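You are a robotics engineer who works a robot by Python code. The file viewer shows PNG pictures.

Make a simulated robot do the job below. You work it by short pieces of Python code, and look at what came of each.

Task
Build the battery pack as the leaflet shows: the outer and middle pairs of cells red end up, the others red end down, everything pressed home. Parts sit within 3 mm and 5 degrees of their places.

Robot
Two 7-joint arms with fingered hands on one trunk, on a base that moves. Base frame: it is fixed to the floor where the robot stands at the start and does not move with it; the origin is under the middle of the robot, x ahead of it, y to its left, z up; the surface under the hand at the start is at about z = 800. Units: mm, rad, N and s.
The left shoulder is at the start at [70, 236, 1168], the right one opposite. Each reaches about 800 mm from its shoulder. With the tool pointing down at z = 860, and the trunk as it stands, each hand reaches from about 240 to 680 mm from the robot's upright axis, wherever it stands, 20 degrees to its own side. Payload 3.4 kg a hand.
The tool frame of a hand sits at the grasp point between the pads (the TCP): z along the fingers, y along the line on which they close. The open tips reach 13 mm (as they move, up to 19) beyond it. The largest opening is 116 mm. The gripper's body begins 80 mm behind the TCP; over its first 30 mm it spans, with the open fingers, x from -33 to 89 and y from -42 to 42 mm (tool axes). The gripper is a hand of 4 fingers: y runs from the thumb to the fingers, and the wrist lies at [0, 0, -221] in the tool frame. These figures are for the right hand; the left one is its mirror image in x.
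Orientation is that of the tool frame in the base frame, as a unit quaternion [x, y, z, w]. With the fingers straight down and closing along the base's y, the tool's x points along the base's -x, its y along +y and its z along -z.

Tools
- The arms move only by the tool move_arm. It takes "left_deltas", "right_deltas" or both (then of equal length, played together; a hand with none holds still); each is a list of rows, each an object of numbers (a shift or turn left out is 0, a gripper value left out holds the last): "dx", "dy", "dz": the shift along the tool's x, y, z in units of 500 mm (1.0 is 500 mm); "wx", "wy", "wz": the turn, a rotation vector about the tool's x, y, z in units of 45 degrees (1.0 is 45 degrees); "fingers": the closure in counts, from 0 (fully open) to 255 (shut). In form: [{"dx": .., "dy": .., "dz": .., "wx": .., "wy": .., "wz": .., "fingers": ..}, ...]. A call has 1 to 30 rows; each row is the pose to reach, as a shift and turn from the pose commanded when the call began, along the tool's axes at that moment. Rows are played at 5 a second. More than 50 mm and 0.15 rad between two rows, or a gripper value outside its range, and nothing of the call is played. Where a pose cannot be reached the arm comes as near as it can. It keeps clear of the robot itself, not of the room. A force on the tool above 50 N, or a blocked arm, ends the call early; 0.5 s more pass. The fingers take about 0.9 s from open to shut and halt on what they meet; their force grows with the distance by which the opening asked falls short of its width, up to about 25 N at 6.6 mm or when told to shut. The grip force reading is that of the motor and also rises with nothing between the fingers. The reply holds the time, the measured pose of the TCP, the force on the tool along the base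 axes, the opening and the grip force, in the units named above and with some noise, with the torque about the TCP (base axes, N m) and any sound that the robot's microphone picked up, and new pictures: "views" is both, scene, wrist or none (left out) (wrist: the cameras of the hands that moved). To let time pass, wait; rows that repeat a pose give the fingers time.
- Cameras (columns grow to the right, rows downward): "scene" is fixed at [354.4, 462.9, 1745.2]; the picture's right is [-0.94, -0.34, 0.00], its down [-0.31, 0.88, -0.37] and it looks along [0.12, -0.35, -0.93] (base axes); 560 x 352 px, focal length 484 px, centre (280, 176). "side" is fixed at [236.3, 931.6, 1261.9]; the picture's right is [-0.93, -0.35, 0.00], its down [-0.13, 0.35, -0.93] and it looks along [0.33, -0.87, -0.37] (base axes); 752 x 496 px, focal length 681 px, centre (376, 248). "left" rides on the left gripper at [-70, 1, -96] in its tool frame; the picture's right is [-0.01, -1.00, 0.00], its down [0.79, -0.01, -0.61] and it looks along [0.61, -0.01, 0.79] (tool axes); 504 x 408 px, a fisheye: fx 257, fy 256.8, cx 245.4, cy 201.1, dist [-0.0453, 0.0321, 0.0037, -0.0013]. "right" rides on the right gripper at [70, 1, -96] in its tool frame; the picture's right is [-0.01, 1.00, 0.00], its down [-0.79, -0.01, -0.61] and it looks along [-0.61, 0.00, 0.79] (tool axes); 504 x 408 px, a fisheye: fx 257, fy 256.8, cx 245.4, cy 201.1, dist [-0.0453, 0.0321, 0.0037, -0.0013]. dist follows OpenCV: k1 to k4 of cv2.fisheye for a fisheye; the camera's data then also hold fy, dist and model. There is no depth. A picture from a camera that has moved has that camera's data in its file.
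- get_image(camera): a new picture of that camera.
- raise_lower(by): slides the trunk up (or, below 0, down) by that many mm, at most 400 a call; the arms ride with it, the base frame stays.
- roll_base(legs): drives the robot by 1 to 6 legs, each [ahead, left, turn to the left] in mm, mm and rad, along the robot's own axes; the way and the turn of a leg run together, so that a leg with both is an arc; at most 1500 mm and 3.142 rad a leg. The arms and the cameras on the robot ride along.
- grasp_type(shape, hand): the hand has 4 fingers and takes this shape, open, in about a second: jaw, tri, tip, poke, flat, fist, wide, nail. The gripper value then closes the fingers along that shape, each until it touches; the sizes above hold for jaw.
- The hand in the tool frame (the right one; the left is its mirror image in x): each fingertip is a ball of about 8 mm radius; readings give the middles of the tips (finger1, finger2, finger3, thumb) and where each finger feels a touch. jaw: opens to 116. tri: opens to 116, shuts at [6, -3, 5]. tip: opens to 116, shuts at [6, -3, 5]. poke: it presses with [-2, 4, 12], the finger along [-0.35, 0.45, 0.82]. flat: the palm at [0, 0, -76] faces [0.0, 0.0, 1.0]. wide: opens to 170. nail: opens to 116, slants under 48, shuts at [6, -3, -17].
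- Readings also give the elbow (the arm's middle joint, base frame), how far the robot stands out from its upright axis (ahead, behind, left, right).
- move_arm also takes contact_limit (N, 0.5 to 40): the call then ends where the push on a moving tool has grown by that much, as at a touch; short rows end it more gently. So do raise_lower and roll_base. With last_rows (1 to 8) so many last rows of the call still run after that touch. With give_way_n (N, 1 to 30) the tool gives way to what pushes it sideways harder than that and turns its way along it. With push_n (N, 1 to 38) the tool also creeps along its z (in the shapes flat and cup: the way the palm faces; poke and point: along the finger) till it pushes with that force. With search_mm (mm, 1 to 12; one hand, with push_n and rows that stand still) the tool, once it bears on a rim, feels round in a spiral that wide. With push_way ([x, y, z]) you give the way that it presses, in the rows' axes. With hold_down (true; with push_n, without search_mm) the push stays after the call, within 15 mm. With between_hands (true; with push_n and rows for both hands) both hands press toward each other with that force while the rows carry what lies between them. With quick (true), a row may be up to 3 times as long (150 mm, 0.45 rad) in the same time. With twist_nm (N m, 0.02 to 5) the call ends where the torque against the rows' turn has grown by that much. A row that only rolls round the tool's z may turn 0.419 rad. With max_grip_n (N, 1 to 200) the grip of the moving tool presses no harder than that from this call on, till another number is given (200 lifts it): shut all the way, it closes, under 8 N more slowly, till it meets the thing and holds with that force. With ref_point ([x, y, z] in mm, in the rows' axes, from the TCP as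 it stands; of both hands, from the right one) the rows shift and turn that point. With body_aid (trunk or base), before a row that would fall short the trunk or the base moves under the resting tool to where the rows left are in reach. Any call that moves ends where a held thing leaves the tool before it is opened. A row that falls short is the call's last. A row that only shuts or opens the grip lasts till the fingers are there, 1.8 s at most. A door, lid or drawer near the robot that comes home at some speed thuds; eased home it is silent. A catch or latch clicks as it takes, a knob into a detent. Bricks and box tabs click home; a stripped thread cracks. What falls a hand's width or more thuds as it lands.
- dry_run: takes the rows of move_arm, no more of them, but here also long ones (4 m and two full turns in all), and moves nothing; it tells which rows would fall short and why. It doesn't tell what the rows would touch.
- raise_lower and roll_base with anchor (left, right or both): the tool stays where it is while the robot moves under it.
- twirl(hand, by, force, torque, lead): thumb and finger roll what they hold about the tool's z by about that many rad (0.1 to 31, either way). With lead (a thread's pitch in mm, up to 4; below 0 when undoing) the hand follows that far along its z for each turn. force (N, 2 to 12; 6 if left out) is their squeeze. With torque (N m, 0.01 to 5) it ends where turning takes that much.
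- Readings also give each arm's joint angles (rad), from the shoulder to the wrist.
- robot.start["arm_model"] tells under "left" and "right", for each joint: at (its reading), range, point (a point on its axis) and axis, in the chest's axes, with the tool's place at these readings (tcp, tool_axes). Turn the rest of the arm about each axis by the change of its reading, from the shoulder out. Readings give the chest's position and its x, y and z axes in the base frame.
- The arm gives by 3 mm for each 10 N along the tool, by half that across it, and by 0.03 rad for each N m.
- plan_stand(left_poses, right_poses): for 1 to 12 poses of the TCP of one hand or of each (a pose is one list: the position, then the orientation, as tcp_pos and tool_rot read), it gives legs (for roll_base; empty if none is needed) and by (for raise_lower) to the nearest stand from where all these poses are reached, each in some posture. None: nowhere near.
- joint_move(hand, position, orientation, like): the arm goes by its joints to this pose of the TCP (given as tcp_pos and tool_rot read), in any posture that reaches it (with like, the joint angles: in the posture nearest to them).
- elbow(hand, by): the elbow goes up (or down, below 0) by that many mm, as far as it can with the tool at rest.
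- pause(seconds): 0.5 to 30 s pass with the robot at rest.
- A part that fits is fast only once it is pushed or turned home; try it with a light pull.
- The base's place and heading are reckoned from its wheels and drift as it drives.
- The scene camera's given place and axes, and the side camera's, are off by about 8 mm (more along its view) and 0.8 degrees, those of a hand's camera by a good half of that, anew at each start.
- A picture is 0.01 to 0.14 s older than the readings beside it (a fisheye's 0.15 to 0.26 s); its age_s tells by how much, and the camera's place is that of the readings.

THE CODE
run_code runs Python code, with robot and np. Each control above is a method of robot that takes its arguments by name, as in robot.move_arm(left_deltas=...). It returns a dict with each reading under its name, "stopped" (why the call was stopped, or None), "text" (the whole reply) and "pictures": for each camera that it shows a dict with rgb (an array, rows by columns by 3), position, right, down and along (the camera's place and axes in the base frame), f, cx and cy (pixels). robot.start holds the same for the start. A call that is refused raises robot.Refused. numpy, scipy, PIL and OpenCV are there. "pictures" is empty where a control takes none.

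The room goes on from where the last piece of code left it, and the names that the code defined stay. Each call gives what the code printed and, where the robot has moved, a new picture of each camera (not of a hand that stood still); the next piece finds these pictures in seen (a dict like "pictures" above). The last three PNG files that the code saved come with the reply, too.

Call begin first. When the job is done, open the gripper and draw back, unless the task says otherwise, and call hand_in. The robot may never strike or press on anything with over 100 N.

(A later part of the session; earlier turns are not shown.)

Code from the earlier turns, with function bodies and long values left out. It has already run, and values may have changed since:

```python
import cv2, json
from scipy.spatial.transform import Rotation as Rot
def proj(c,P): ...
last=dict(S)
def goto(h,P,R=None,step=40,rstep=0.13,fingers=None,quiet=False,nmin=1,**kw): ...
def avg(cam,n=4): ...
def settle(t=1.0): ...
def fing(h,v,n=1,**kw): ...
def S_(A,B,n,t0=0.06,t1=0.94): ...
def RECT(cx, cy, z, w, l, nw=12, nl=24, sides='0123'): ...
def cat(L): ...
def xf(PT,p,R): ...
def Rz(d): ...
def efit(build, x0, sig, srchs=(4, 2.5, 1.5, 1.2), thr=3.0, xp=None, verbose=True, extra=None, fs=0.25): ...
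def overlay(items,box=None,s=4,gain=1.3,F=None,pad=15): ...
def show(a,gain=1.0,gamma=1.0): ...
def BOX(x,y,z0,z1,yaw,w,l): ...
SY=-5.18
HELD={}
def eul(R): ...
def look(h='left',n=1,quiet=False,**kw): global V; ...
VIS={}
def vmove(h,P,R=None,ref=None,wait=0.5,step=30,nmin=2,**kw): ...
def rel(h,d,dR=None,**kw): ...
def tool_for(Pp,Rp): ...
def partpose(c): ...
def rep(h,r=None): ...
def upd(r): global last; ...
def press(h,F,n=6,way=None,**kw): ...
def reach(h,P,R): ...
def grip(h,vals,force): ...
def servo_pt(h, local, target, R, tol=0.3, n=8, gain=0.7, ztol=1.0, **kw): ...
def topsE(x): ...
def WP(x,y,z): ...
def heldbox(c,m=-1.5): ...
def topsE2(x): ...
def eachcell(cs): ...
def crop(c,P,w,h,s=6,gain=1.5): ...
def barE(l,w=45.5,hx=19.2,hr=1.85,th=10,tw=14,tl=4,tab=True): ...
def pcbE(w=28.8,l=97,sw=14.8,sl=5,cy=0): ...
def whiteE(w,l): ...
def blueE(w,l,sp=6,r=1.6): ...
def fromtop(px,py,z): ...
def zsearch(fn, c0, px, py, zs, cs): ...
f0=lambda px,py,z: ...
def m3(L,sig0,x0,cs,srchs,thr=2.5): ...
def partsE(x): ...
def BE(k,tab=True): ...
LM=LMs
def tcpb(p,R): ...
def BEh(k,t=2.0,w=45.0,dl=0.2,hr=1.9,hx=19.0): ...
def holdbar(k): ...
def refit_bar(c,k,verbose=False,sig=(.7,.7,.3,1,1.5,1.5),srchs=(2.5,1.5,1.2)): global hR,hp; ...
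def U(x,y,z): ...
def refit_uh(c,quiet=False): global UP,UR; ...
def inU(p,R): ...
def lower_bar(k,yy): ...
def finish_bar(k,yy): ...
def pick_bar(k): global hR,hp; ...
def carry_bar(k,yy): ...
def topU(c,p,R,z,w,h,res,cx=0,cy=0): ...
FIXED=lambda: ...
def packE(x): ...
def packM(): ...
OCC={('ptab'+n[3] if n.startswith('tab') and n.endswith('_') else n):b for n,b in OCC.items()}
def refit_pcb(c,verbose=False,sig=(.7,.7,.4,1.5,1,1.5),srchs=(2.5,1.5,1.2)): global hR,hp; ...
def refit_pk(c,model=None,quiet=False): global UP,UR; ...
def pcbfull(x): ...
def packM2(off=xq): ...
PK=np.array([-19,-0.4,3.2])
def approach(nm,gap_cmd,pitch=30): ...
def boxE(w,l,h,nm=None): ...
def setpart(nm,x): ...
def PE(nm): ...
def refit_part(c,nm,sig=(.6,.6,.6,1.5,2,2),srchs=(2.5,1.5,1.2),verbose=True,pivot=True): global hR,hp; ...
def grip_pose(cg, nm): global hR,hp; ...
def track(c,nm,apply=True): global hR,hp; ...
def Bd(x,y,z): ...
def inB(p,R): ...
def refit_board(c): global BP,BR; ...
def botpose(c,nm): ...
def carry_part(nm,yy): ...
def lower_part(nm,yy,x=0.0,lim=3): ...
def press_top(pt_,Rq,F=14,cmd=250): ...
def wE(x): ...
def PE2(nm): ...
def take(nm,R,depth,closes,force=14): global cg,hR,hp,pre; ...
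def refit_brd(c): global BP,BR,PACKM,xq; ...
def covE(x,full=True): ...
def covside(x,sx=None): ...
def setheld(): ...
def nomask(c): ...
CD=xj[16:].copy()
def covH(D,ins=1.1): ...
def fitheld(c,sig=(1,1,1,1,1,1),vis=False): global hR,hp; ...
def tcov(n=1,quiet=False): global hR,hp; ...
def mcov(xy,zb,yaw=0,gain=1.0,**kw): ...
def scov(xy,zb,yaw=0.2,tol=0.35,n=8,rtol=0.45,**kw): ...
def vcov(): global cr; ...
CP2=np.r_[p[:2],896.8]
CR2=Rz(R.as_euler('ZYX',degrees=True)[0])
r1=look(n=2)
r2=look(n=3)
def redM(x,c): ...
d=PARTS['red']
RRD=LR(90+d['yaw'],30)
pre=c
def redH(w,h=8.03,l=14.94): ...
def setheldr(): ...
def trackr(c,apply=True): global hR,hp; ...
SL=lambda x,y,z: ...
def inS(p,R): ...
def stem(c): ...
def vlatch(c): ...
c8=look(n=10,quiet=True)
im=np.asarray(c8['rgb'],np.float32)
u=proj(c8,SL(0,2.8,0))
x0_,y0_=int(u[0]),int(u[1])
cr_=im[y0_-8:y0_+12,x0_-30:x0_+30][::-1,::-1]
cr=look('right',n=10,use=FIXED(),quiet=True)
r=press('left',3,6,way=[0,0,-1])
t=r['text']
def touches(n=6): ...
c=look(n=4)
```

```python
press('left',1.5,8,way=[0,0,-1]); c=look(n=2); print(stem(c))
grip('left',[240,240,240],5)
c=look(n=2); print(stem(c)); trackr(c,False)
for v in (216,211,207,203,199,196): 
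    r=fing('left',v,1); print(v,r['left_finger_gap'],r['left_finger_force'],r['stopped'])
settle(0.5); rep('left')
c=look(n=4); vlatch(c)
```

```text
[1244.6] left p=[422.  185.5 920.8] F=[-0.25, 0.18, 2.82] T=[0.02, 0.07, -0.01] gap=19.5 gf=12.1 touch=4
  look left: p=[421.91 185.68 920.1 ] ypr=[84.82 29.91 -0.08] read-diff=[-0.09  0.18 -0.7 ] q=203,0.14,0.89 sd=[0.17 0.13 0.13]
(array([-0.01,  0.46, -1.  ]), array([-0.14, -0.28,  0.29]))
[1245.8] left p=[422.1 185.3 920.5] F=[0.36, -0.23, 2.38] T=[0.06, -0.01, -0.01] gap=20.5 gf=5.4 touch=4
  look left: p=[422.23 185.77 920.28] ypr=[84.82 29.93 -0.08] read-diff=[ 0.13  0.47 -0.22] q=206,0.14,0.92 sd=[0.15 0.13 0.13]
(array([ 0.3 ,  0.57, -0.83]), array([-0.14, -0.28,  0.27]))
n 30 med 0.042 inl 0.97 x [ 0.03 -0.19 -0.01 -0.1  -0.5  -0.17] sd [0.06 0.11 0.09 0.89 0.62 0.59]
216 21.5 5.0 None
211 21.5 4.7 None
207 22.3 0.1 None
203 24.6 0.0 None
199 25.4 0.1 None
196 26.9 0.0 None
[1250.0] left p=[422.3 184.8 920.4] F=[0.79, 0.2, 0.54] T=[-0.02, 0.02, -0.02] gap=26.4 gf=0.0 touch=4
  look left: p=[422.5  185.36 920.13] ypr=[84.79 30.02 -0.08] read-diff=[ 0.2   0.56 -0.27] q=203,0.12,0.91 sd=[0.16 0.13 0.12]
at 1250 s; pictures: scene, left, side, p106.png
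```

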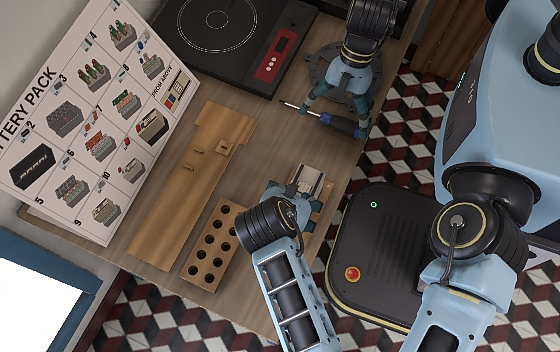

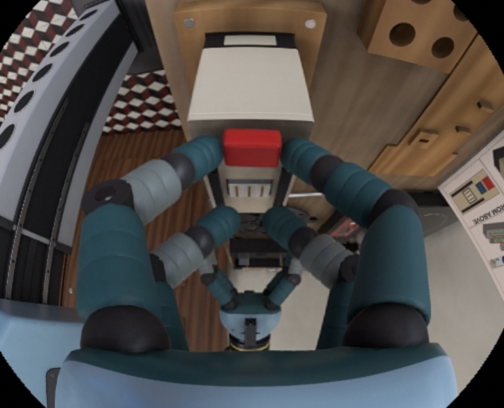

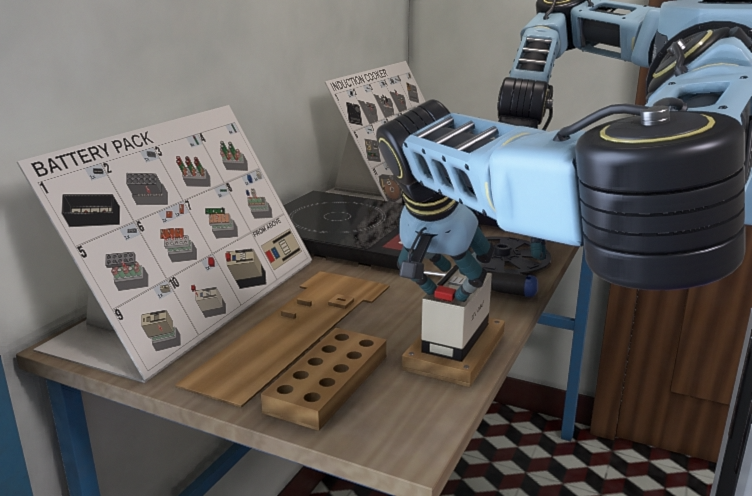

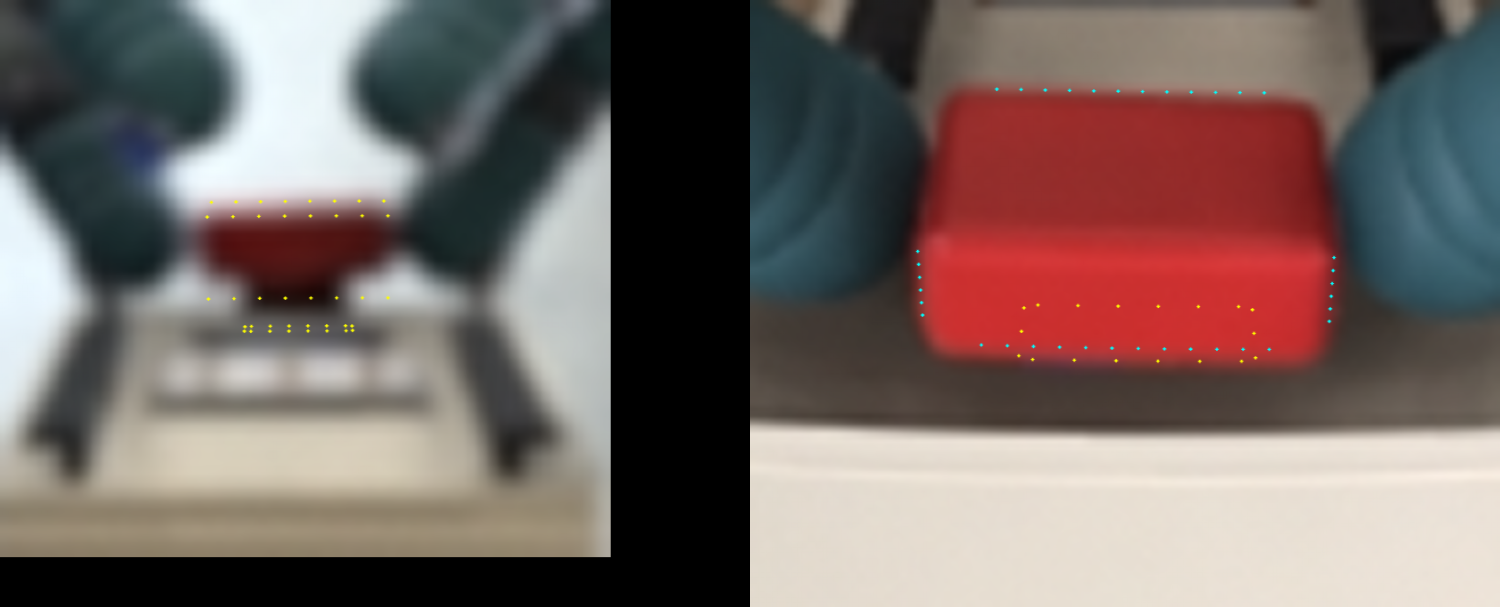

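```python
HELD.pop('left',None)
OCC['red']=BOX(*SL(0,0,0)[:2],897,911,SY,25,18)
c8=look(n=8); print(last['left_touch'])
# rounded-box silhouette model
def rbox(cam,p,R,w=24.0,l=16.0,h=9.9,r=1.4):
    cl=R.inv().apply(cam['position']-p)
    out=[]
    def edge(cy,cz,n=12):  # edge along x with bevel centre (cy,cz)
        v=np.array([cy,cz])-cl[1:]; v/=np.linalg.norm(v); nn=np.array([-v[1],v[0]])
        if nn@np.array([cy,cz+h/2])<0: nn=-nn
        y,z=np.array([cy,cz])+r*nn
        return S_([-w/2+2,y,z],[w/2-2,y,z],n)
    s=1 if cl[1]>0 else -1
    out+=[edge(-s*(l/2-r),-r),edge(s*(l/2-r),-h+r)]
    for sx in(1,-1):
        out.append(S_([sx*(w/2-0.05),s*(l/2-r),-r-0.5],[sx*(w/2-0.05),s*(l/2-r),-h+r+0.3],5))
        out.append(S_([sx*(w/2-0.1),-s*(l/2-r-0.5),-r*0.8],[sx*(w/2-0.1),s*(l/2-r-0.5),-r*0.8],7))
    return cat(out)
def fitred(c,p0,R0,sig=(1,1,1,6,3,3),cams=None,free=False):
    cams=cams or [dict(c,mask=None)]
    def b(x):
        p=p0+x[:3];R=Rot.from_rotvec(np.radians(x[3:6]))*R0
        return [(k,*xf(rbox(k,p,R,*(x[6:] if free else RDIM)),p,R)) for k in cams]
    x=efit(b,np.r_[np.zeros(6),RDIM] if free else np.zeros(6),list(sig)+([.7,.7,.7,.3] if free else []),(3,2,1.5,1.2),1.5)
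    return p0+x[:3],Rot.from_rotvec(np.radians(x[3:6]))*R0,x
RDIM=np.array([24,16,9.9,1.4])
_,_,x=fitred(pre,np.r_[d['p'][:2],820.0],Rz(d['yaw']),sig=(.5,.3,.2,.02,.02,1),cams=[dict(k,mask=None) for k in (pre,r1,r2)],free=True); RDIM=x[6:]
p,R,x=fitred(c8,SL(0,1.2,13.6),CR2); print(inS(p,R),'stem tip',inS(p+R.apply([0,0,-14.5]),R)[0])
a=overlay(efit.last[0],F=efit.last[1],s=12,gain=1.6,box=(205,110,300,180))[::-1,::-1]
show(a)
cr=look('right',n=10,use=FIXED(),quiet=True)
show(overlay([(cr,*xf(RECT(0,CD[8],0,14.6,0.1,2,1),CP2,CR2))],s=20,gain=1.5,pad=16)[::-1,::-1])
sd=avg('side',8) ; show(crop(sd,SL(0,0,8),60,50,16,1.3)[::-1,::-1])
```

```text
look left: p=[422.5  185.35 920.13] ypr=[84.8  30.02 -0.08] read-diff=[ 0.2   0.55 -0.27] q=205,0.13,0.90 sd=[0.15 0.13 0.13]
[[-22.9, 21.5, 11.6], None, None, None]
n 127 med 0.181 inl 0.70 x [ 0.38 -0.23 -0.02 -0.   -0.    0.5  24.03 16.02  9.03  1.51] sd [0.05 0.15 0.14 0.02 0.02 0.45 0.1  0.34 0.27 0.27]
n 39 med 0.061 inl 1.00 x [ 0.24 -0.18 -0.26 -7.79 -1.35  1.16] sd [0.08 0.5  0.42 1.34 0.95 0.97]
(array([ 0.25,  1.05, 13.34]), array([ 1.29, -1.98, -7.66])) stem tip [ 0.79 -0.88 -1.02]
at 1250 s; pictures: p107.png, p108.png, p109.png
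```

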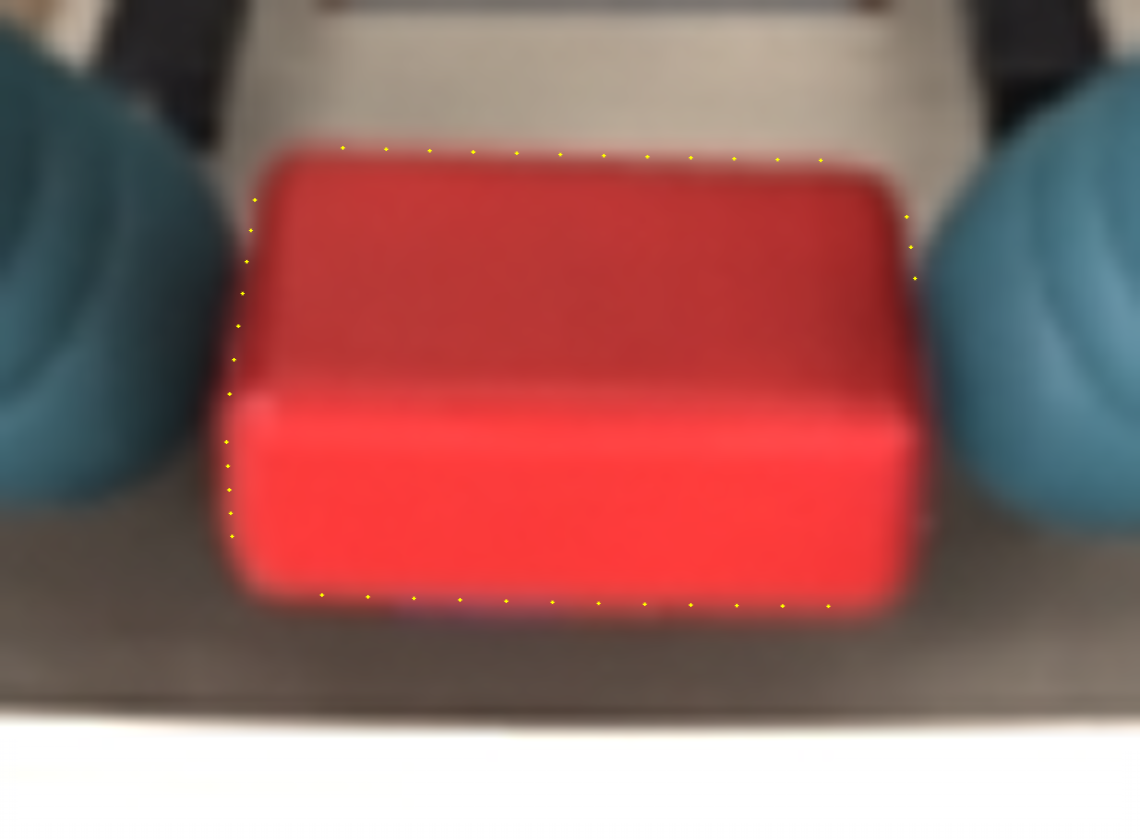

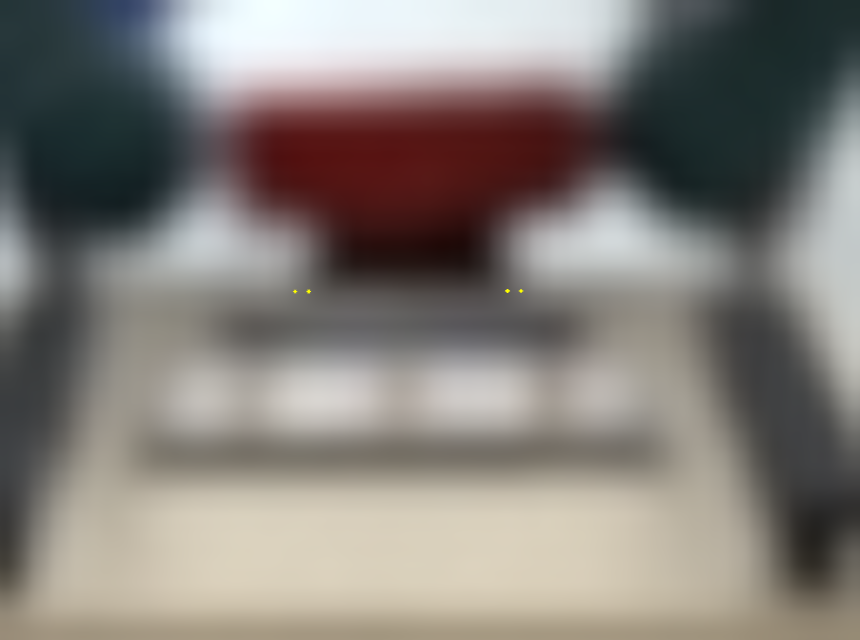

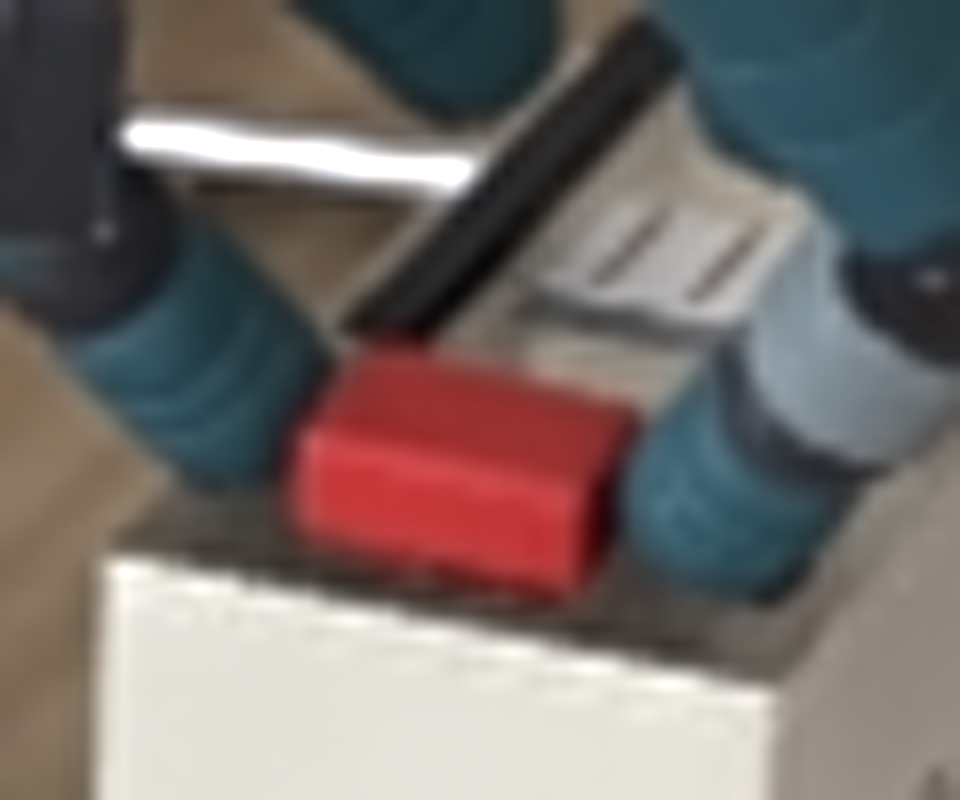

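```python
pl,Rl=p,R
A=[]
for i in range(5):
    r=upd(robot.pause(seconds=0.5)); A.append(r['left_touch'][0])
print(A,r['left_mean force'])
grip('left',[240,240,240,240],8); print(last['left_fingertips'],last['left_touch'])
c=look(n=4)
def fitredh(c,p0,R0,sig=(.7,1,.7,6,2,2)):
    global RM
    def b(x):
        p=p0+x[:3];R=Rot.from_rotvec(np.radians(x[3:6]))*R0
        P,T=rbox(c,p,R,*RDIM); k=np.r_[0:24,24:29,36:41]
        return [(dict(c,mask=None),*xf((P[k],T[k]),p,R))]
    x=efit(b,np.zeros(6),sig,(3,2,1.5,1.2),1.5)
    return p0+x[:3],Rot.from_rotvec(np.radians(x[3:6]))*R0
p,R=fitredh(c,pl,Rl); print(inS(p,R))
a=overlay(efit.last[0],F=efit.last[1],s=8,gain=1.6,box=(205,110,300,180))[::-1,::-1]
hp=c['Rt'].inv().apply(p-c['p']); hR=c['Rt'].inv()*R; setheldr(); OCC.pop('red',None); print(hp)
rel('left',[0,0,8],step=1.5,contact_limit=4); rel('left',[0,0,12],step=4); rep('left')
c=look(n=4); p,R=fitredh(c,*partpose(c),sig=(.3,.3,.3,3,1,1)); print(inS(p,R))
show(np.hstack([a,overlay(efit.last[0],F=efit.last[1],s=8,gain=1.3,box=(205,110,300,180))[::-1,::-1]]))
cr=look('right',n=10,use=FIXED(),quiet=True)
show(overlay([(cr,*xf(cat([RECT(0,0,-14,13,4,4,1,'3'),RECT(0,0,-9,24,16,4,1,'3'),RECT(0,0,0,24,16,4,1,'1')]),p,R))],s=16,gain=1.5,pad=22)[::-1,::-1])
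```

```text
[[-23.2, 20.9, 11.7], [-22.8, 20.8, 11.7], [-22.6, 22.5, 12.4], [-22.9, 22.9, 13.0], [-23.0, 23.5, 12.8]] [0.64, 0.3, 0.86]
[1254.1] left p=[421.9 184.9 920.8] F=[-0.23, 0.39, 2.43] T=[0.04, 0.03, -0.03] gap=17.1 gf=7.7 touch=4
[[-19.2, 20.2, 5.3], [18.4, 6.1, 1.2], [18.2, -5.3, 1.2], [-17.8, -16.4, 4.2]] [[-19.7, 16.1, 7.3], None, None, [-18.5, -10.0, 4.6]]
  look left: p=[422.   185.33 920.52] ypr=[84.84 29.93 -0.05] read-diff=[ 0.1   0.43 -0.28] q=206,0.16,0.90 sd=[0.17 0.13 0.13]
n 29 med 0.097 inl 1.00 x [-1.13  0.19  0.31 -2.03 -1.34 -1.41] sd [0.18 0.59 0.52 1.72 1.13 1.5 ]
(array([-0.89,  1.13, 13.65]), array([-0.03, -3.47, -9.58]))
[-18.74   1.5    0.84]
[1257.9] left p=[421.5 184.9 941.7] F=[0.1, 0.15, 0.05] T=[-0.02, 0.04, 0.0] gap=17.5 gf=3.6 touch=4
  look left: p=[422.67 186.04 940.87] ypr=[84.81 30.04 -0.05] read-diff=[ 1.17  1.14 -0.83] q=203,0.12,0.85 sd=[0.13 0.15 0.15]
n 32 med 0.131 inl 0.97 x [-0.07  0.05 -0.19 -0.27  0.35  0.51] sd [0.11 0.22 0.19 1.12 0.66 0.85]
(array([-0.36,  1.92, 33.78]), array([ 0.48, -3.16, -9.98]))
at 1258 s; pictures: scene, left, side, p110.png, p111.png
```

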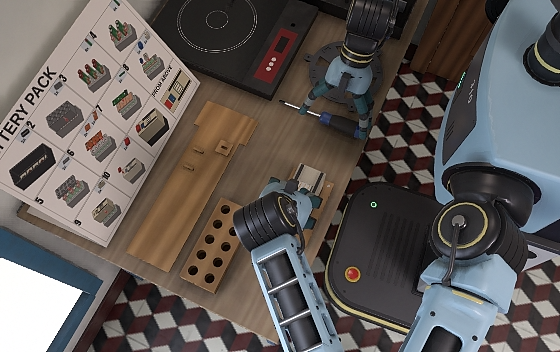

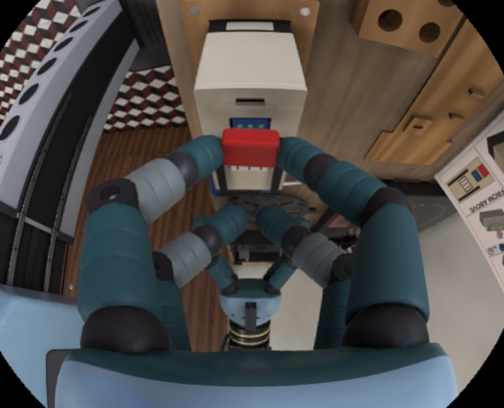

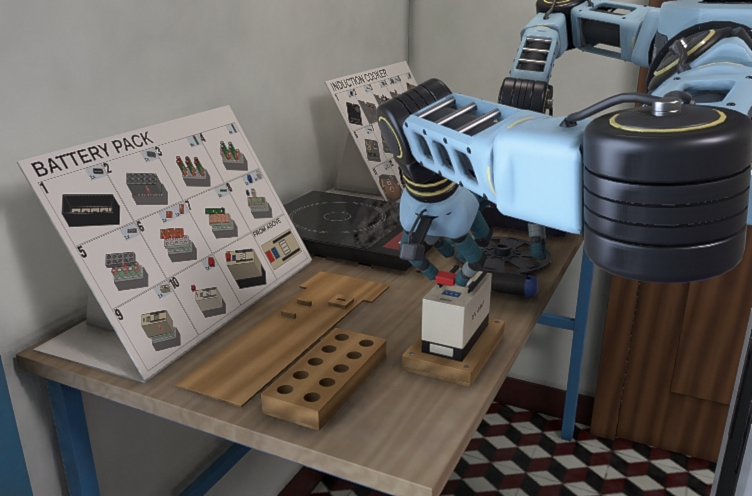

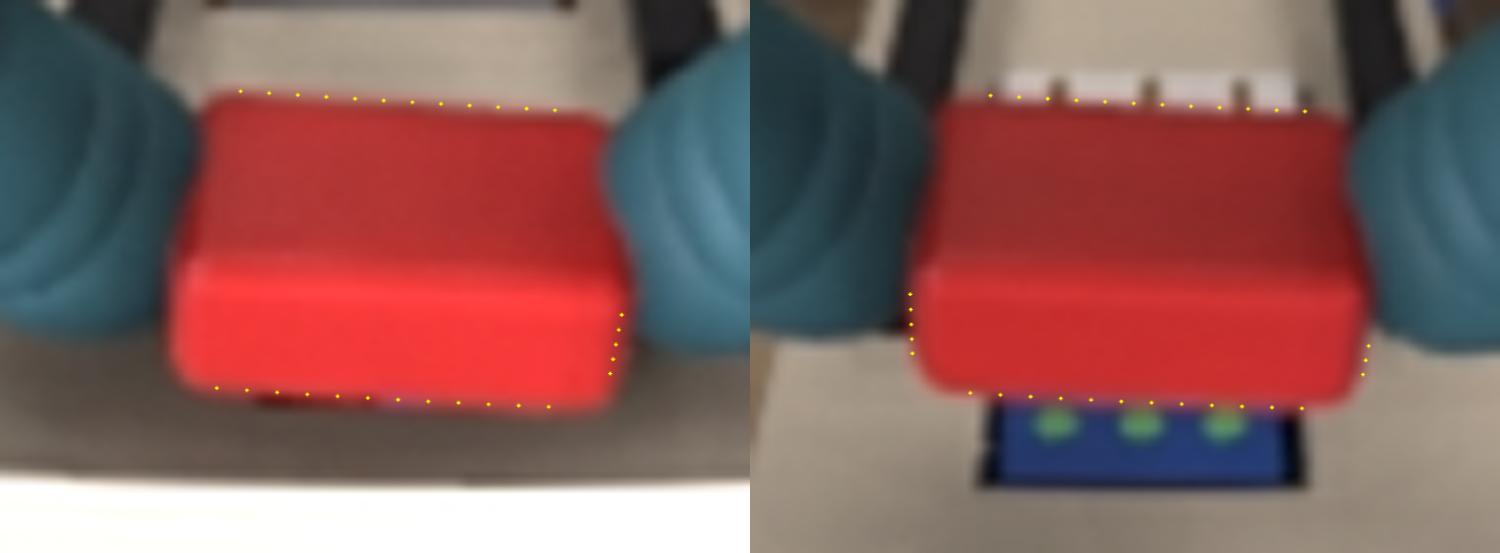

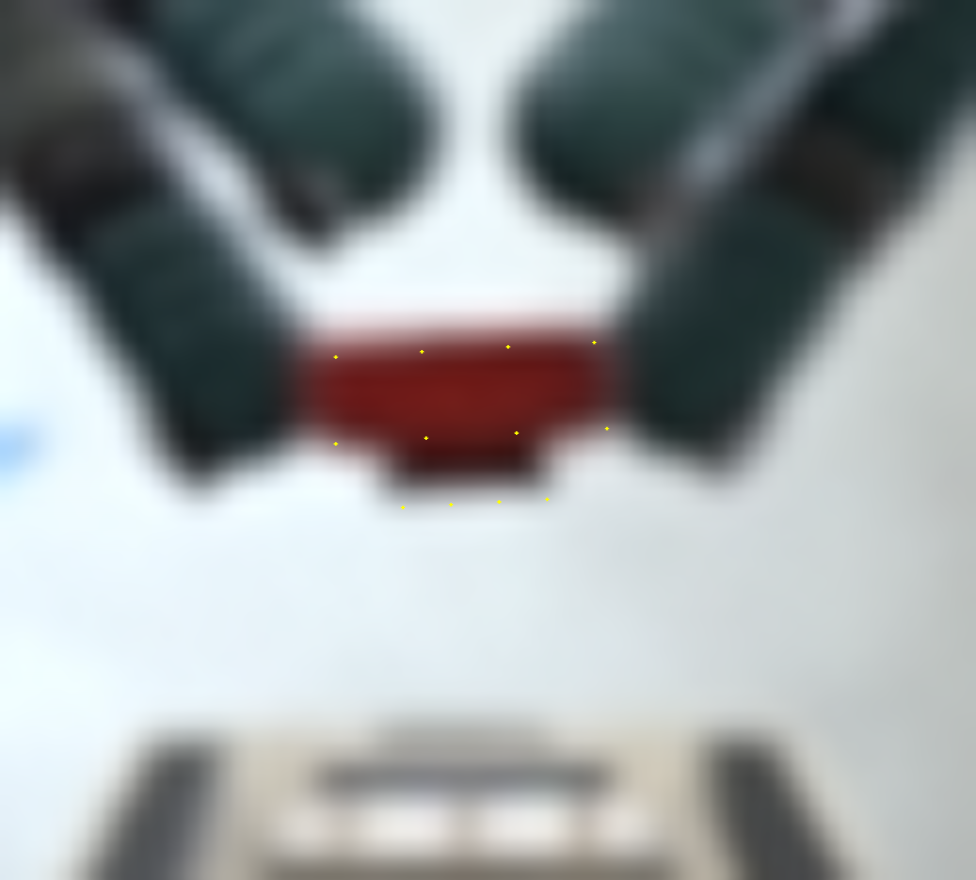

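```python
grip('left',[245,245,245],12); print(last['left_fingertips'])
c=look(n=4); p,R=fitredh(c,*partpose(c),sig=(.7,.3,.3,3,1.5,1.5)); print(inS(p,R))
hp=c['Rt'].inv().apply(p-c['p']); hR=c['Rt'].inv()*R; setheldr()
RY=Rz(d['yaw']+0.3); RC=np.r_[d['p'][:2]+RY.apply([0,-0.1,0])[:2],810.1]
LM['rest']=xf(cat([RECT(0,0.1,0,29.6,29.9,8,8),RECT(0,-0.1,0,15.15,6.04,8,3)]),RC,RY)
RS_=lambda x,y,z:RC+RY.apply([x,y,z])
def inR(p,R): return RY.inv().apply(p-RC),(RY.inv()*R).as_euler('ZYX',degrees=True)
rel('left',[0,0,25],step=10)
P_,R_=tool_for(RS_(0,0,55),RY); print(P_,eul(R_),reach('left',*tool_for(RS_(0,0,9),RY)))
goto('left',[P_[0]-40,P_[1]+35,965],R_,step=22,quiet=True)
goto('left',[P_[0],P_[1]+10,900],R_,step=20,quiet=True); goto('left',P_,R_,step=12,quiet=True); settle(.5); look(n=2)
P_,R_=tool_for(RS_(0,0,30),RY); vmove('left',P_,R_,step=6,contact_limit=2); c=look(n=4)
p,R=fitredh(c,*partpose(c),sig=(.3,.3,.3,3,1,1)); print(inR(p,R),inR(*partpose(c)))
show(overlay(c['fit'][0]+[efit.last[0][0]],s=8,gain=1.4,box=(195,65,315,180))[::-1,::-1])
```

```text
[1258.7] left p=[421.5 184.9 941.7] F=[-0.03, 0.16, -0.14] T=[-0.03, 0.01, -0.01] gap=16.8 gf=5.3 touch=4
[[-18.4, 18.8, 5.7], [19.3, 6.7, 2.5], [18.4, -7.4, 2.0], [-18.2, -17.2, 3.8]]
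  look left: p=[422.64 186.07 940.82] ypr=[84.81 30.05 -0.05] read-diff=[ 1.14  1.17 -0.88] q=206,0.13,0.87 sd=[0.13 0.15 0.15]
n 32 med 0.115 inl 0.97 x [-0.15  0.03 -0.17 -0.41  0.26  0.85] sd [0.1  0.21 0.19 1.11 0.88 1.17]
(array([-0.47,  1.92, 33.74]), array([  0.83,  -3.25, -10.13]))
[616.05  63.   872.34] [85.42 19.91  3.49] ok
  look left: p=[614.23  65.   872.53] ypr=[85.03 19.83  3.27] read-diff=[-1.17 -0.1  -0.27] q=106,0.21,0.81 sd=[0.24 0.3  0.36]
  look left: p=[615.82  62.16 849.91] ypr=[85.02 19.95  3.26] read-diff=[-0.28 -0.44 -0.49] q=84,0.13,0.82 sd=[0.2  0.28 0.35]
n 32 med 0.075 inl 0.94 x [ 0.17  0.07 -0.22  0.13  0.46  0.61] sd [0.1  0.18 0.22 1.06 0.74 0.75]
(array([ 0.14, -0.76, 32.33]), array([0.29, 0.25, 0.05])) (array([-0.02, -0.85, 32.56]), array([-0.32, -0.22, -0.04]))
at 1268 s; pictures: scene, left, side, p112.png
```

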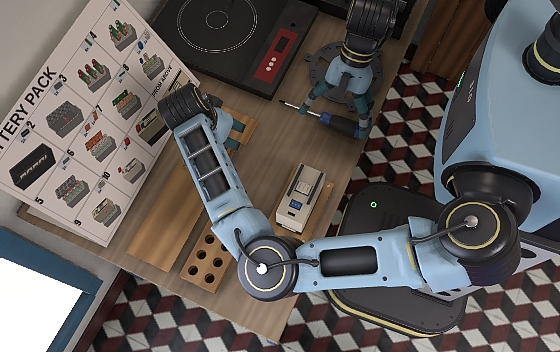

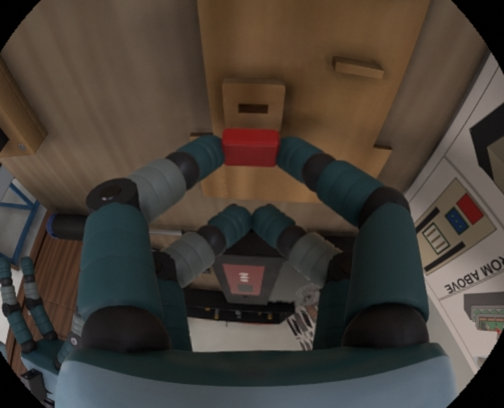

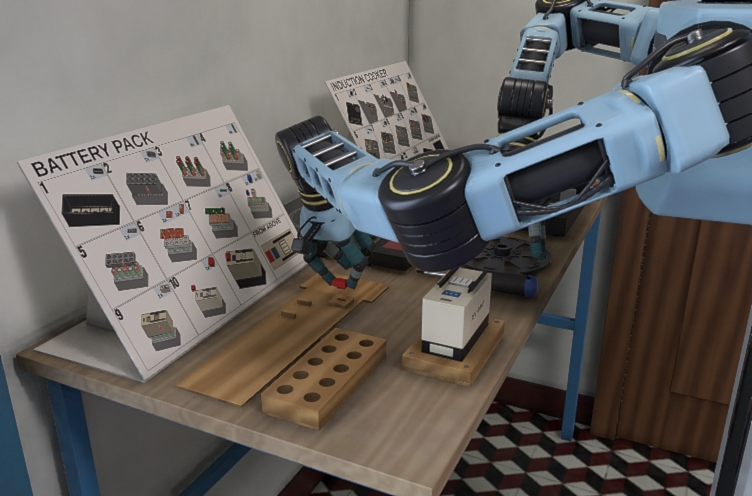

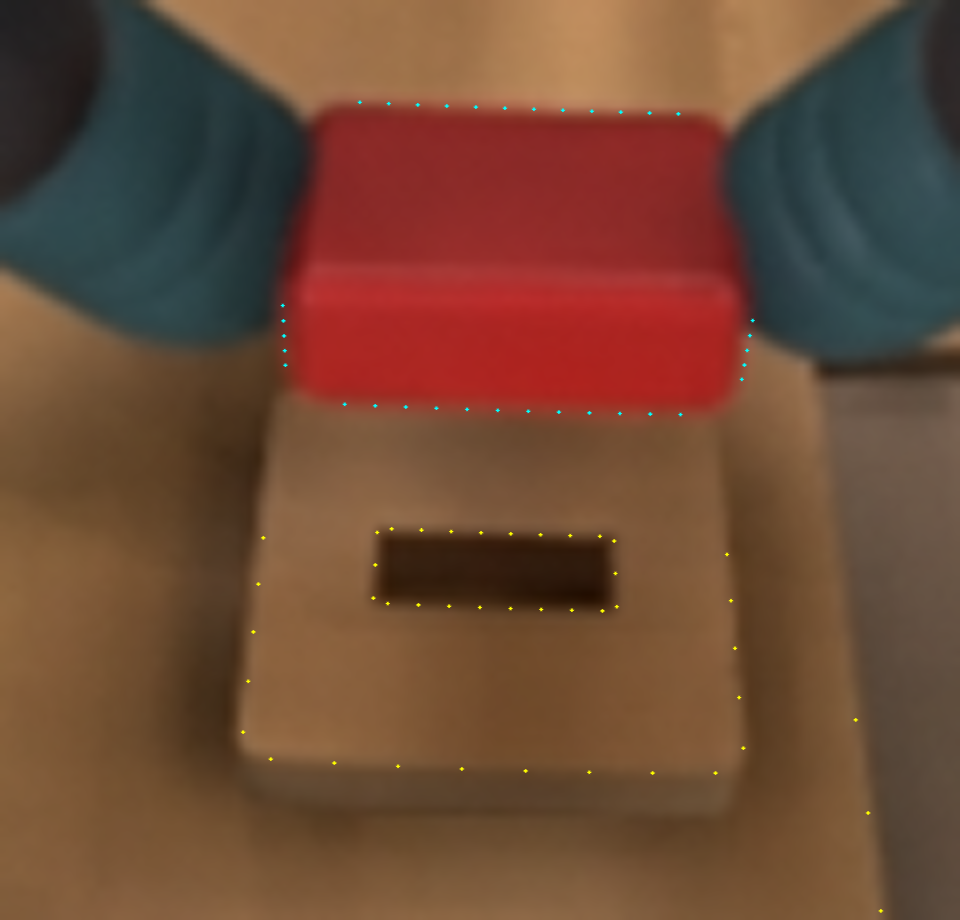

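```python
hp=c['Rt'].inv().apply(p-c['p']); hR=c['Rt'].inv()*R; setheldr()
LST=13.8
bl=hp+hR.apply([0,0,-LST])
def stemR(c):
    p,R=partpose(c); return inR(p+R.apply([0,0,-LST]),R)
P_,R_=tool_for(RS_(0,0,20),RY); vmove('left',P_,R_,step=3,contact_limit=2); c=look(quiet=True); print(stemR(c))
servo_pt('left',bl,RS_(0,0,2.3),R_,tol=0.3,n=12,ztol=0.8,gain=0.65,contact_limit=2)
print('before',stemR(V))
r=rel('left',[0,0,-7.5],step=0.6,contact_limit=2); rep('left'); c=look(n=3); print(last['left_touch'])
print('after',stemR(c),inR(*partpose(c)))
p,R=fitredh(c,*partpose(c),sig=(.3,.3,.3,3,1,1)); print(inR(p,R))
show(overlay(c['fit'][0]+[efit.last[0][0]],s=8,gain=1.4,box=(195,80,315,180))[::-1,::-1])
```

```text
(array([1.65, 0.14, 5.54]), array([ 0.34,  0.28, -0.03]))
  servo 10 err [-0.05  0.13  0.06] [-0.15  0.13  0.07] q 51 0.23 0.63
before (array([ 0.06, -0.13,  2.24]), array([-0.07, -0.12,  0.16]))
[1285.0] left p=[614.6  63.  830.5] F=[0.6, 0.4, -0.2] T=[0.0, -0.01, -0.01] gap=15.5 gf=6.5 touch=4
   >> stopped in row 9 (left hand): the force on the tool changed by as much as was asked; the commanded pose now lies on the row's line, as far along as the tool got
[1285.6] left p=[614.4  63.2 830.3] F=[0.41, 0.38, 0.3] T=[0.01, -0.02, -0.01] gap=16.0 gf=4.7 touch=4
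  look left: p=[614.51  62.23 830.65] ypr=[84.42 19.81  2.87] read-diff=[ 0.11 -0.97  0.35] q=48,0.16,0.79 sd=[0.19 0.27 0.46]
[[-18.7, 13.2, 3.8], None, None, [-19.1, -10.2, 5.0]]
after (array([-0.94, -0.74, -0.7 ]), array([-0.18, -0.12,  0.19])) (array([-0.97, -0.79, 13.1 ]), array([-0.18, -0.12,  0.19]))
n 33 med 0.112 inl 0.82 x [ 0.07  0.04 -0.17  0.39  0.98  0.94] sd [0.13 0.19 0.23 1.11 0.76 0.75]
(array([-0.9 , -0.74, 12.93]), array([0.77, 0.89, 0.49]))
at 1286 s; pictures: scene, left, side, p113.png
```

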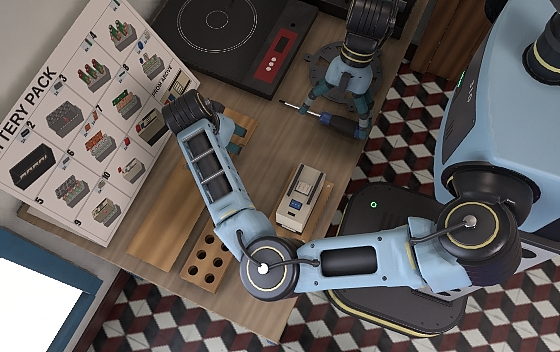

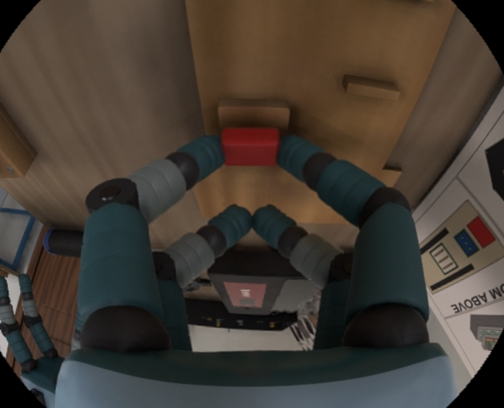

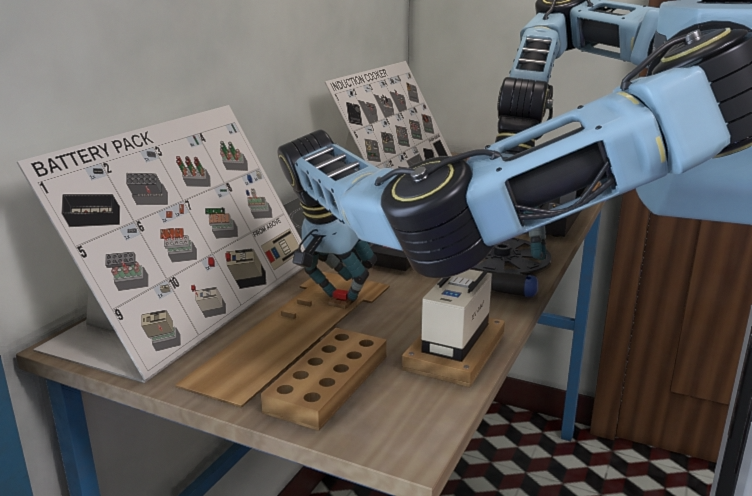

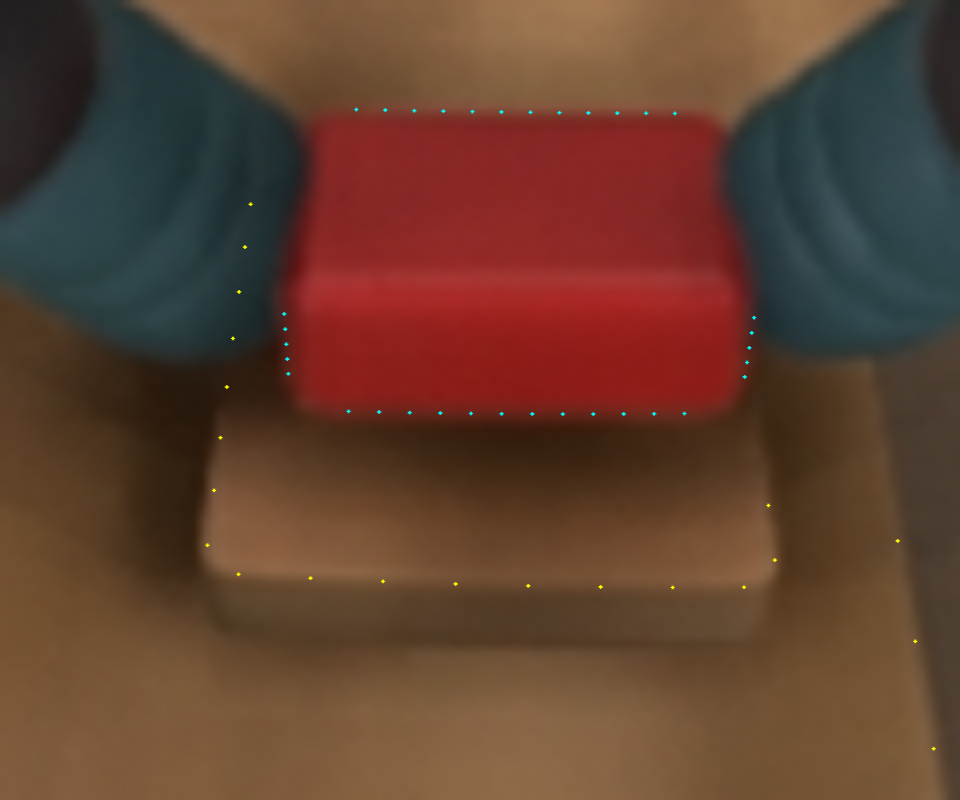

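```python
LST=13.2
def refith(c,sig=(.5,.25,.25,3,2,2)):
    global hp,hR
    p,R=fitredh(c,*partpose(c),sig=sig); hp=c['Rt'].inv().apply(p-c['p']); hR=c['Rt'].inv()*R; setheldr()
def tryin(F,Rg,inF,tries=4,hov=1.3,lim=2,depth=5.5,goal=-1.5):
    def st(c):
        p,R=partpose(c); return inF(p+R.apply([0,0,-LST]),R)
    for k in range(tries):
        if st(VIS['left'])[0][2]<hov-0.5: rel('left',[0,0,hov+0.3-st(VIS['left'])[0][2]],step=0.8)
        c=look(n=3,quiet=True); refith(c)
        P_,R_=tool_for(F(0,0,LST+hov),Rg)
        servo_pt('left',hp+hR.apply([0,0,-LST]),F(0,0,hov),R_,tol=0.35,n=10,ztol=0.7,gain=0.6,contact_limit=2)
        print(' before',st(V))
        r=rel('left',[0,0,-depth],step=0.6,contact_limit=lim); c=look(n=3,quiet=True); s=st(c); print(' after',s,last['left_touch'],last['left_finger_force'])
        if s[0][2]<goal: return True
    return False
print(tryin(RS_,RY,inR,tries=3))
c=V;p,R=fitredh(c,*partpose(c),sig=(.3,.3,.3,3,2,2)); print(inR(p,R))
show(overlay(c['fit'][0]+[efit.last[0][0]],s=8,gain=1.4,box=(195,80,315,180))[::-1,::-1])
```

```text
n 29 med 0.106 inl 1.00 x [ 0.43  0.11 -0.12  0.51  1.57  0.33] sd [0.12 0.16 0.2  1.08 1.3  1.32]
  servo 5 err [0.07 0.06 0.58] [-0.21  0.23 -0.19] q 49 0.19 0.80
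 before (array([-0.06, -0.07,  0.72]), array([ 0.19, -0.2 ,  0.23]))
[1296.3] left p=[615.5  64.5 831.3] F=[0.2, -0.6, 0.0] T=[0.0, 0.0, -0.02] gap=16.8 gf=6.9 touch=4
   >> stopped in row 7 (left hand): the force on the tool changed by as much as was asked; the commanded pose now lies on the row's line, as far along as the tool got
 after (array([0.31, 0.51, 0.13]), array([ 0.28, -0.23,  0.33])) [[-19.2, 12.3, 4.9], None, None, [-19.5, -11.1, 3.9]] 5.6
n 34 med 0.091 inl 0.82 x [-0.56 -0.19  0.03  0.65 -0.26 -0.23] sd [0.12 0.16 0.19 1.01 1.29 1.33]
  servo 7 err [-0.06 -0.22  0.52] [0.12 0.03 0.11] q 48 0.16 0.81
 before (array([0.03, 0.22, 0.78]), array([-0.11, -0.04, -0.11]))
 after (array([ 0.6 ,  0.08, -3.52]), array([-0.02, -0.01, -0.15])) [[-19.0, 13.6, 4.6], None, None, [-18.4, -10.7, 5.4]] 5.3
True
n 29 med 0.170 inl 0.79 x [-0.02  0.09 -0.06 -1.45  0.97  0.93] sd [0.12 0.2  0.23 1.34 1.4  1.4 ]
(array([0.56, 0.2 , 9.62]), array([ 0.9 ,  0.83, -1.69]))
at 1310 s; pictures: scene, side, p114.png
```

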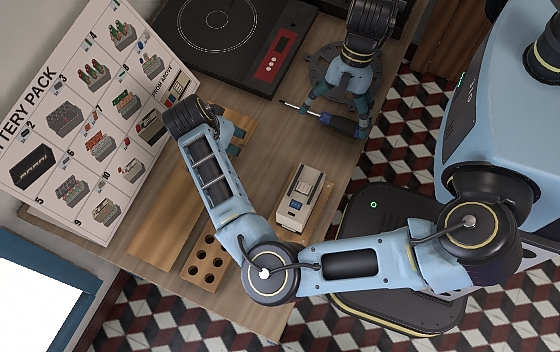

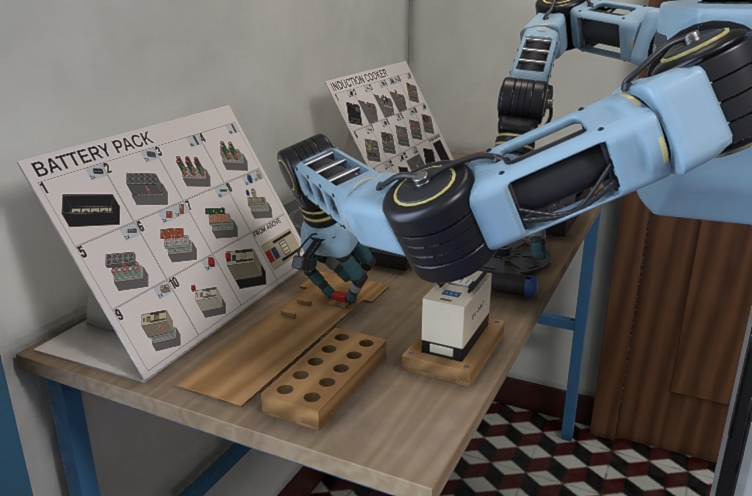

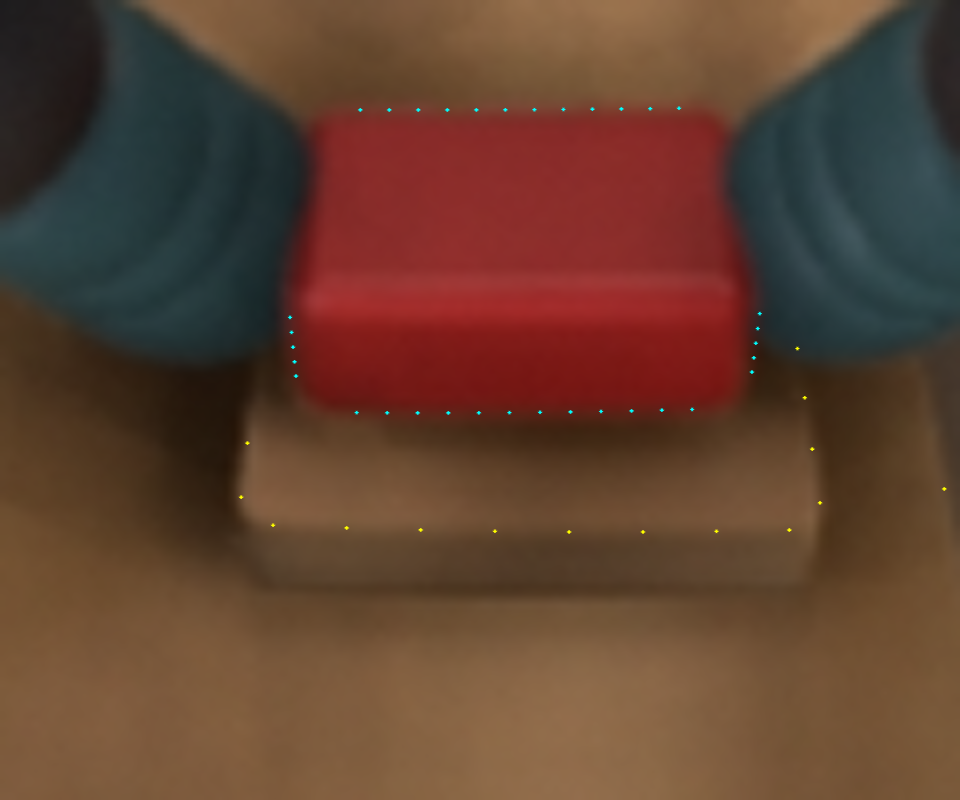

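```python
fing('left',186,4,max_grip_n=12); HELD.pop('left',None); rep('left')
OCC['red']=BOX(RC[0],RC[1],810,820,d['yaw'],24,16)
LM['rest']=xf(cat([RECT(0,0.1,0,29.6,29.9,8,8,'012')]),RC,RY)
rel('left',[0,0,14],step=3,contact_limit=3); look(quiet=True)
vmove('left',d['p']+[0,0,14]-RRD.apply(PK),RRD,step=3,contact_limit=3); c=look(n=4)
pr,Rr,x=fitred(c,RS_(0,0,9.9),RY,sig=(1,1,0.1,0.05,0.05,3)); print(inR(pr,Rr))
i0=overlay(efit.last[0],F=efit.last[1],s=8,gain=1.4,box=(195,70,315,180))[::-1,::-1]
LM['red']=xf(rbox(c,pr,Rr,*RDIM),pr,Rr)
t=np.r_[pr[:2]+[0.6,0],819.67-0.5]
vmove('left',t+[0,0,2]-RRD.apply(PK),RRD,step=3,contact_limit=3); look(quiet=True)
servo_pt('left',PK,t,RRD,tol=0.6,n=8,ztol=0.35,contact_limit=3); rep('left')
pre=look(n=4); print(pre['p']+pre['Rt'].apply(PK)-np.r_[pr[:2],819.67])
show(np.hstack([i0,overlay(pre['fit'][0],F=pre['fit'][1],s=8,gain=1.4,box=(195,70,315,180))[::-1,::-1]]))
```

```text
[1312.2] left p=[616.7  63.9 827.6] F=[0.08, -0.24, 0.12] T=[-0.01, -0.01, -0.01] gap=32.8 gf=0.0 touch=0
  look left: p=[613.74  66.81 847.4 ] ypr=[84.28 30.18 -0.21] read-diff=[ 0.64 -0.69  1.9 ] q=55,0.24,0.69 sd=[0.2  0.28 0.42]
n 47 med 0.115 inl 0.81 x [ 0.99  0.38 -0.04  0.    0.    0.37] sd [0.05 0.15 0.09 0.05 0.05 0.6 ]
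(array([0.95, 0.48, 9.86]), array([0.37, 0.  , 0.  ]))
  servo 8 err [-1.1   0.93 -0.17] [0.22 0.02 0.13] q 81 0.18 0.78
[1327.6] left p=[615.9  65.9 832.6] F=[-0.26, 0.05, -0.24] T=[0.01, 0.0, 0.02] gap=32.8 gf=0.1 touch=0
  look left: p=[616.46  65.24 831.68] ypr=[83.91 30.23 -0.05] read-diff=[ 0.56 -0.66 -0.92] q=80,0.15,0.78 sd=[0.17 0.25 0.27]
[ 1.7  -0.96 -0.32]
at 1328 s; pictures: scene, left, side, p115.png
```

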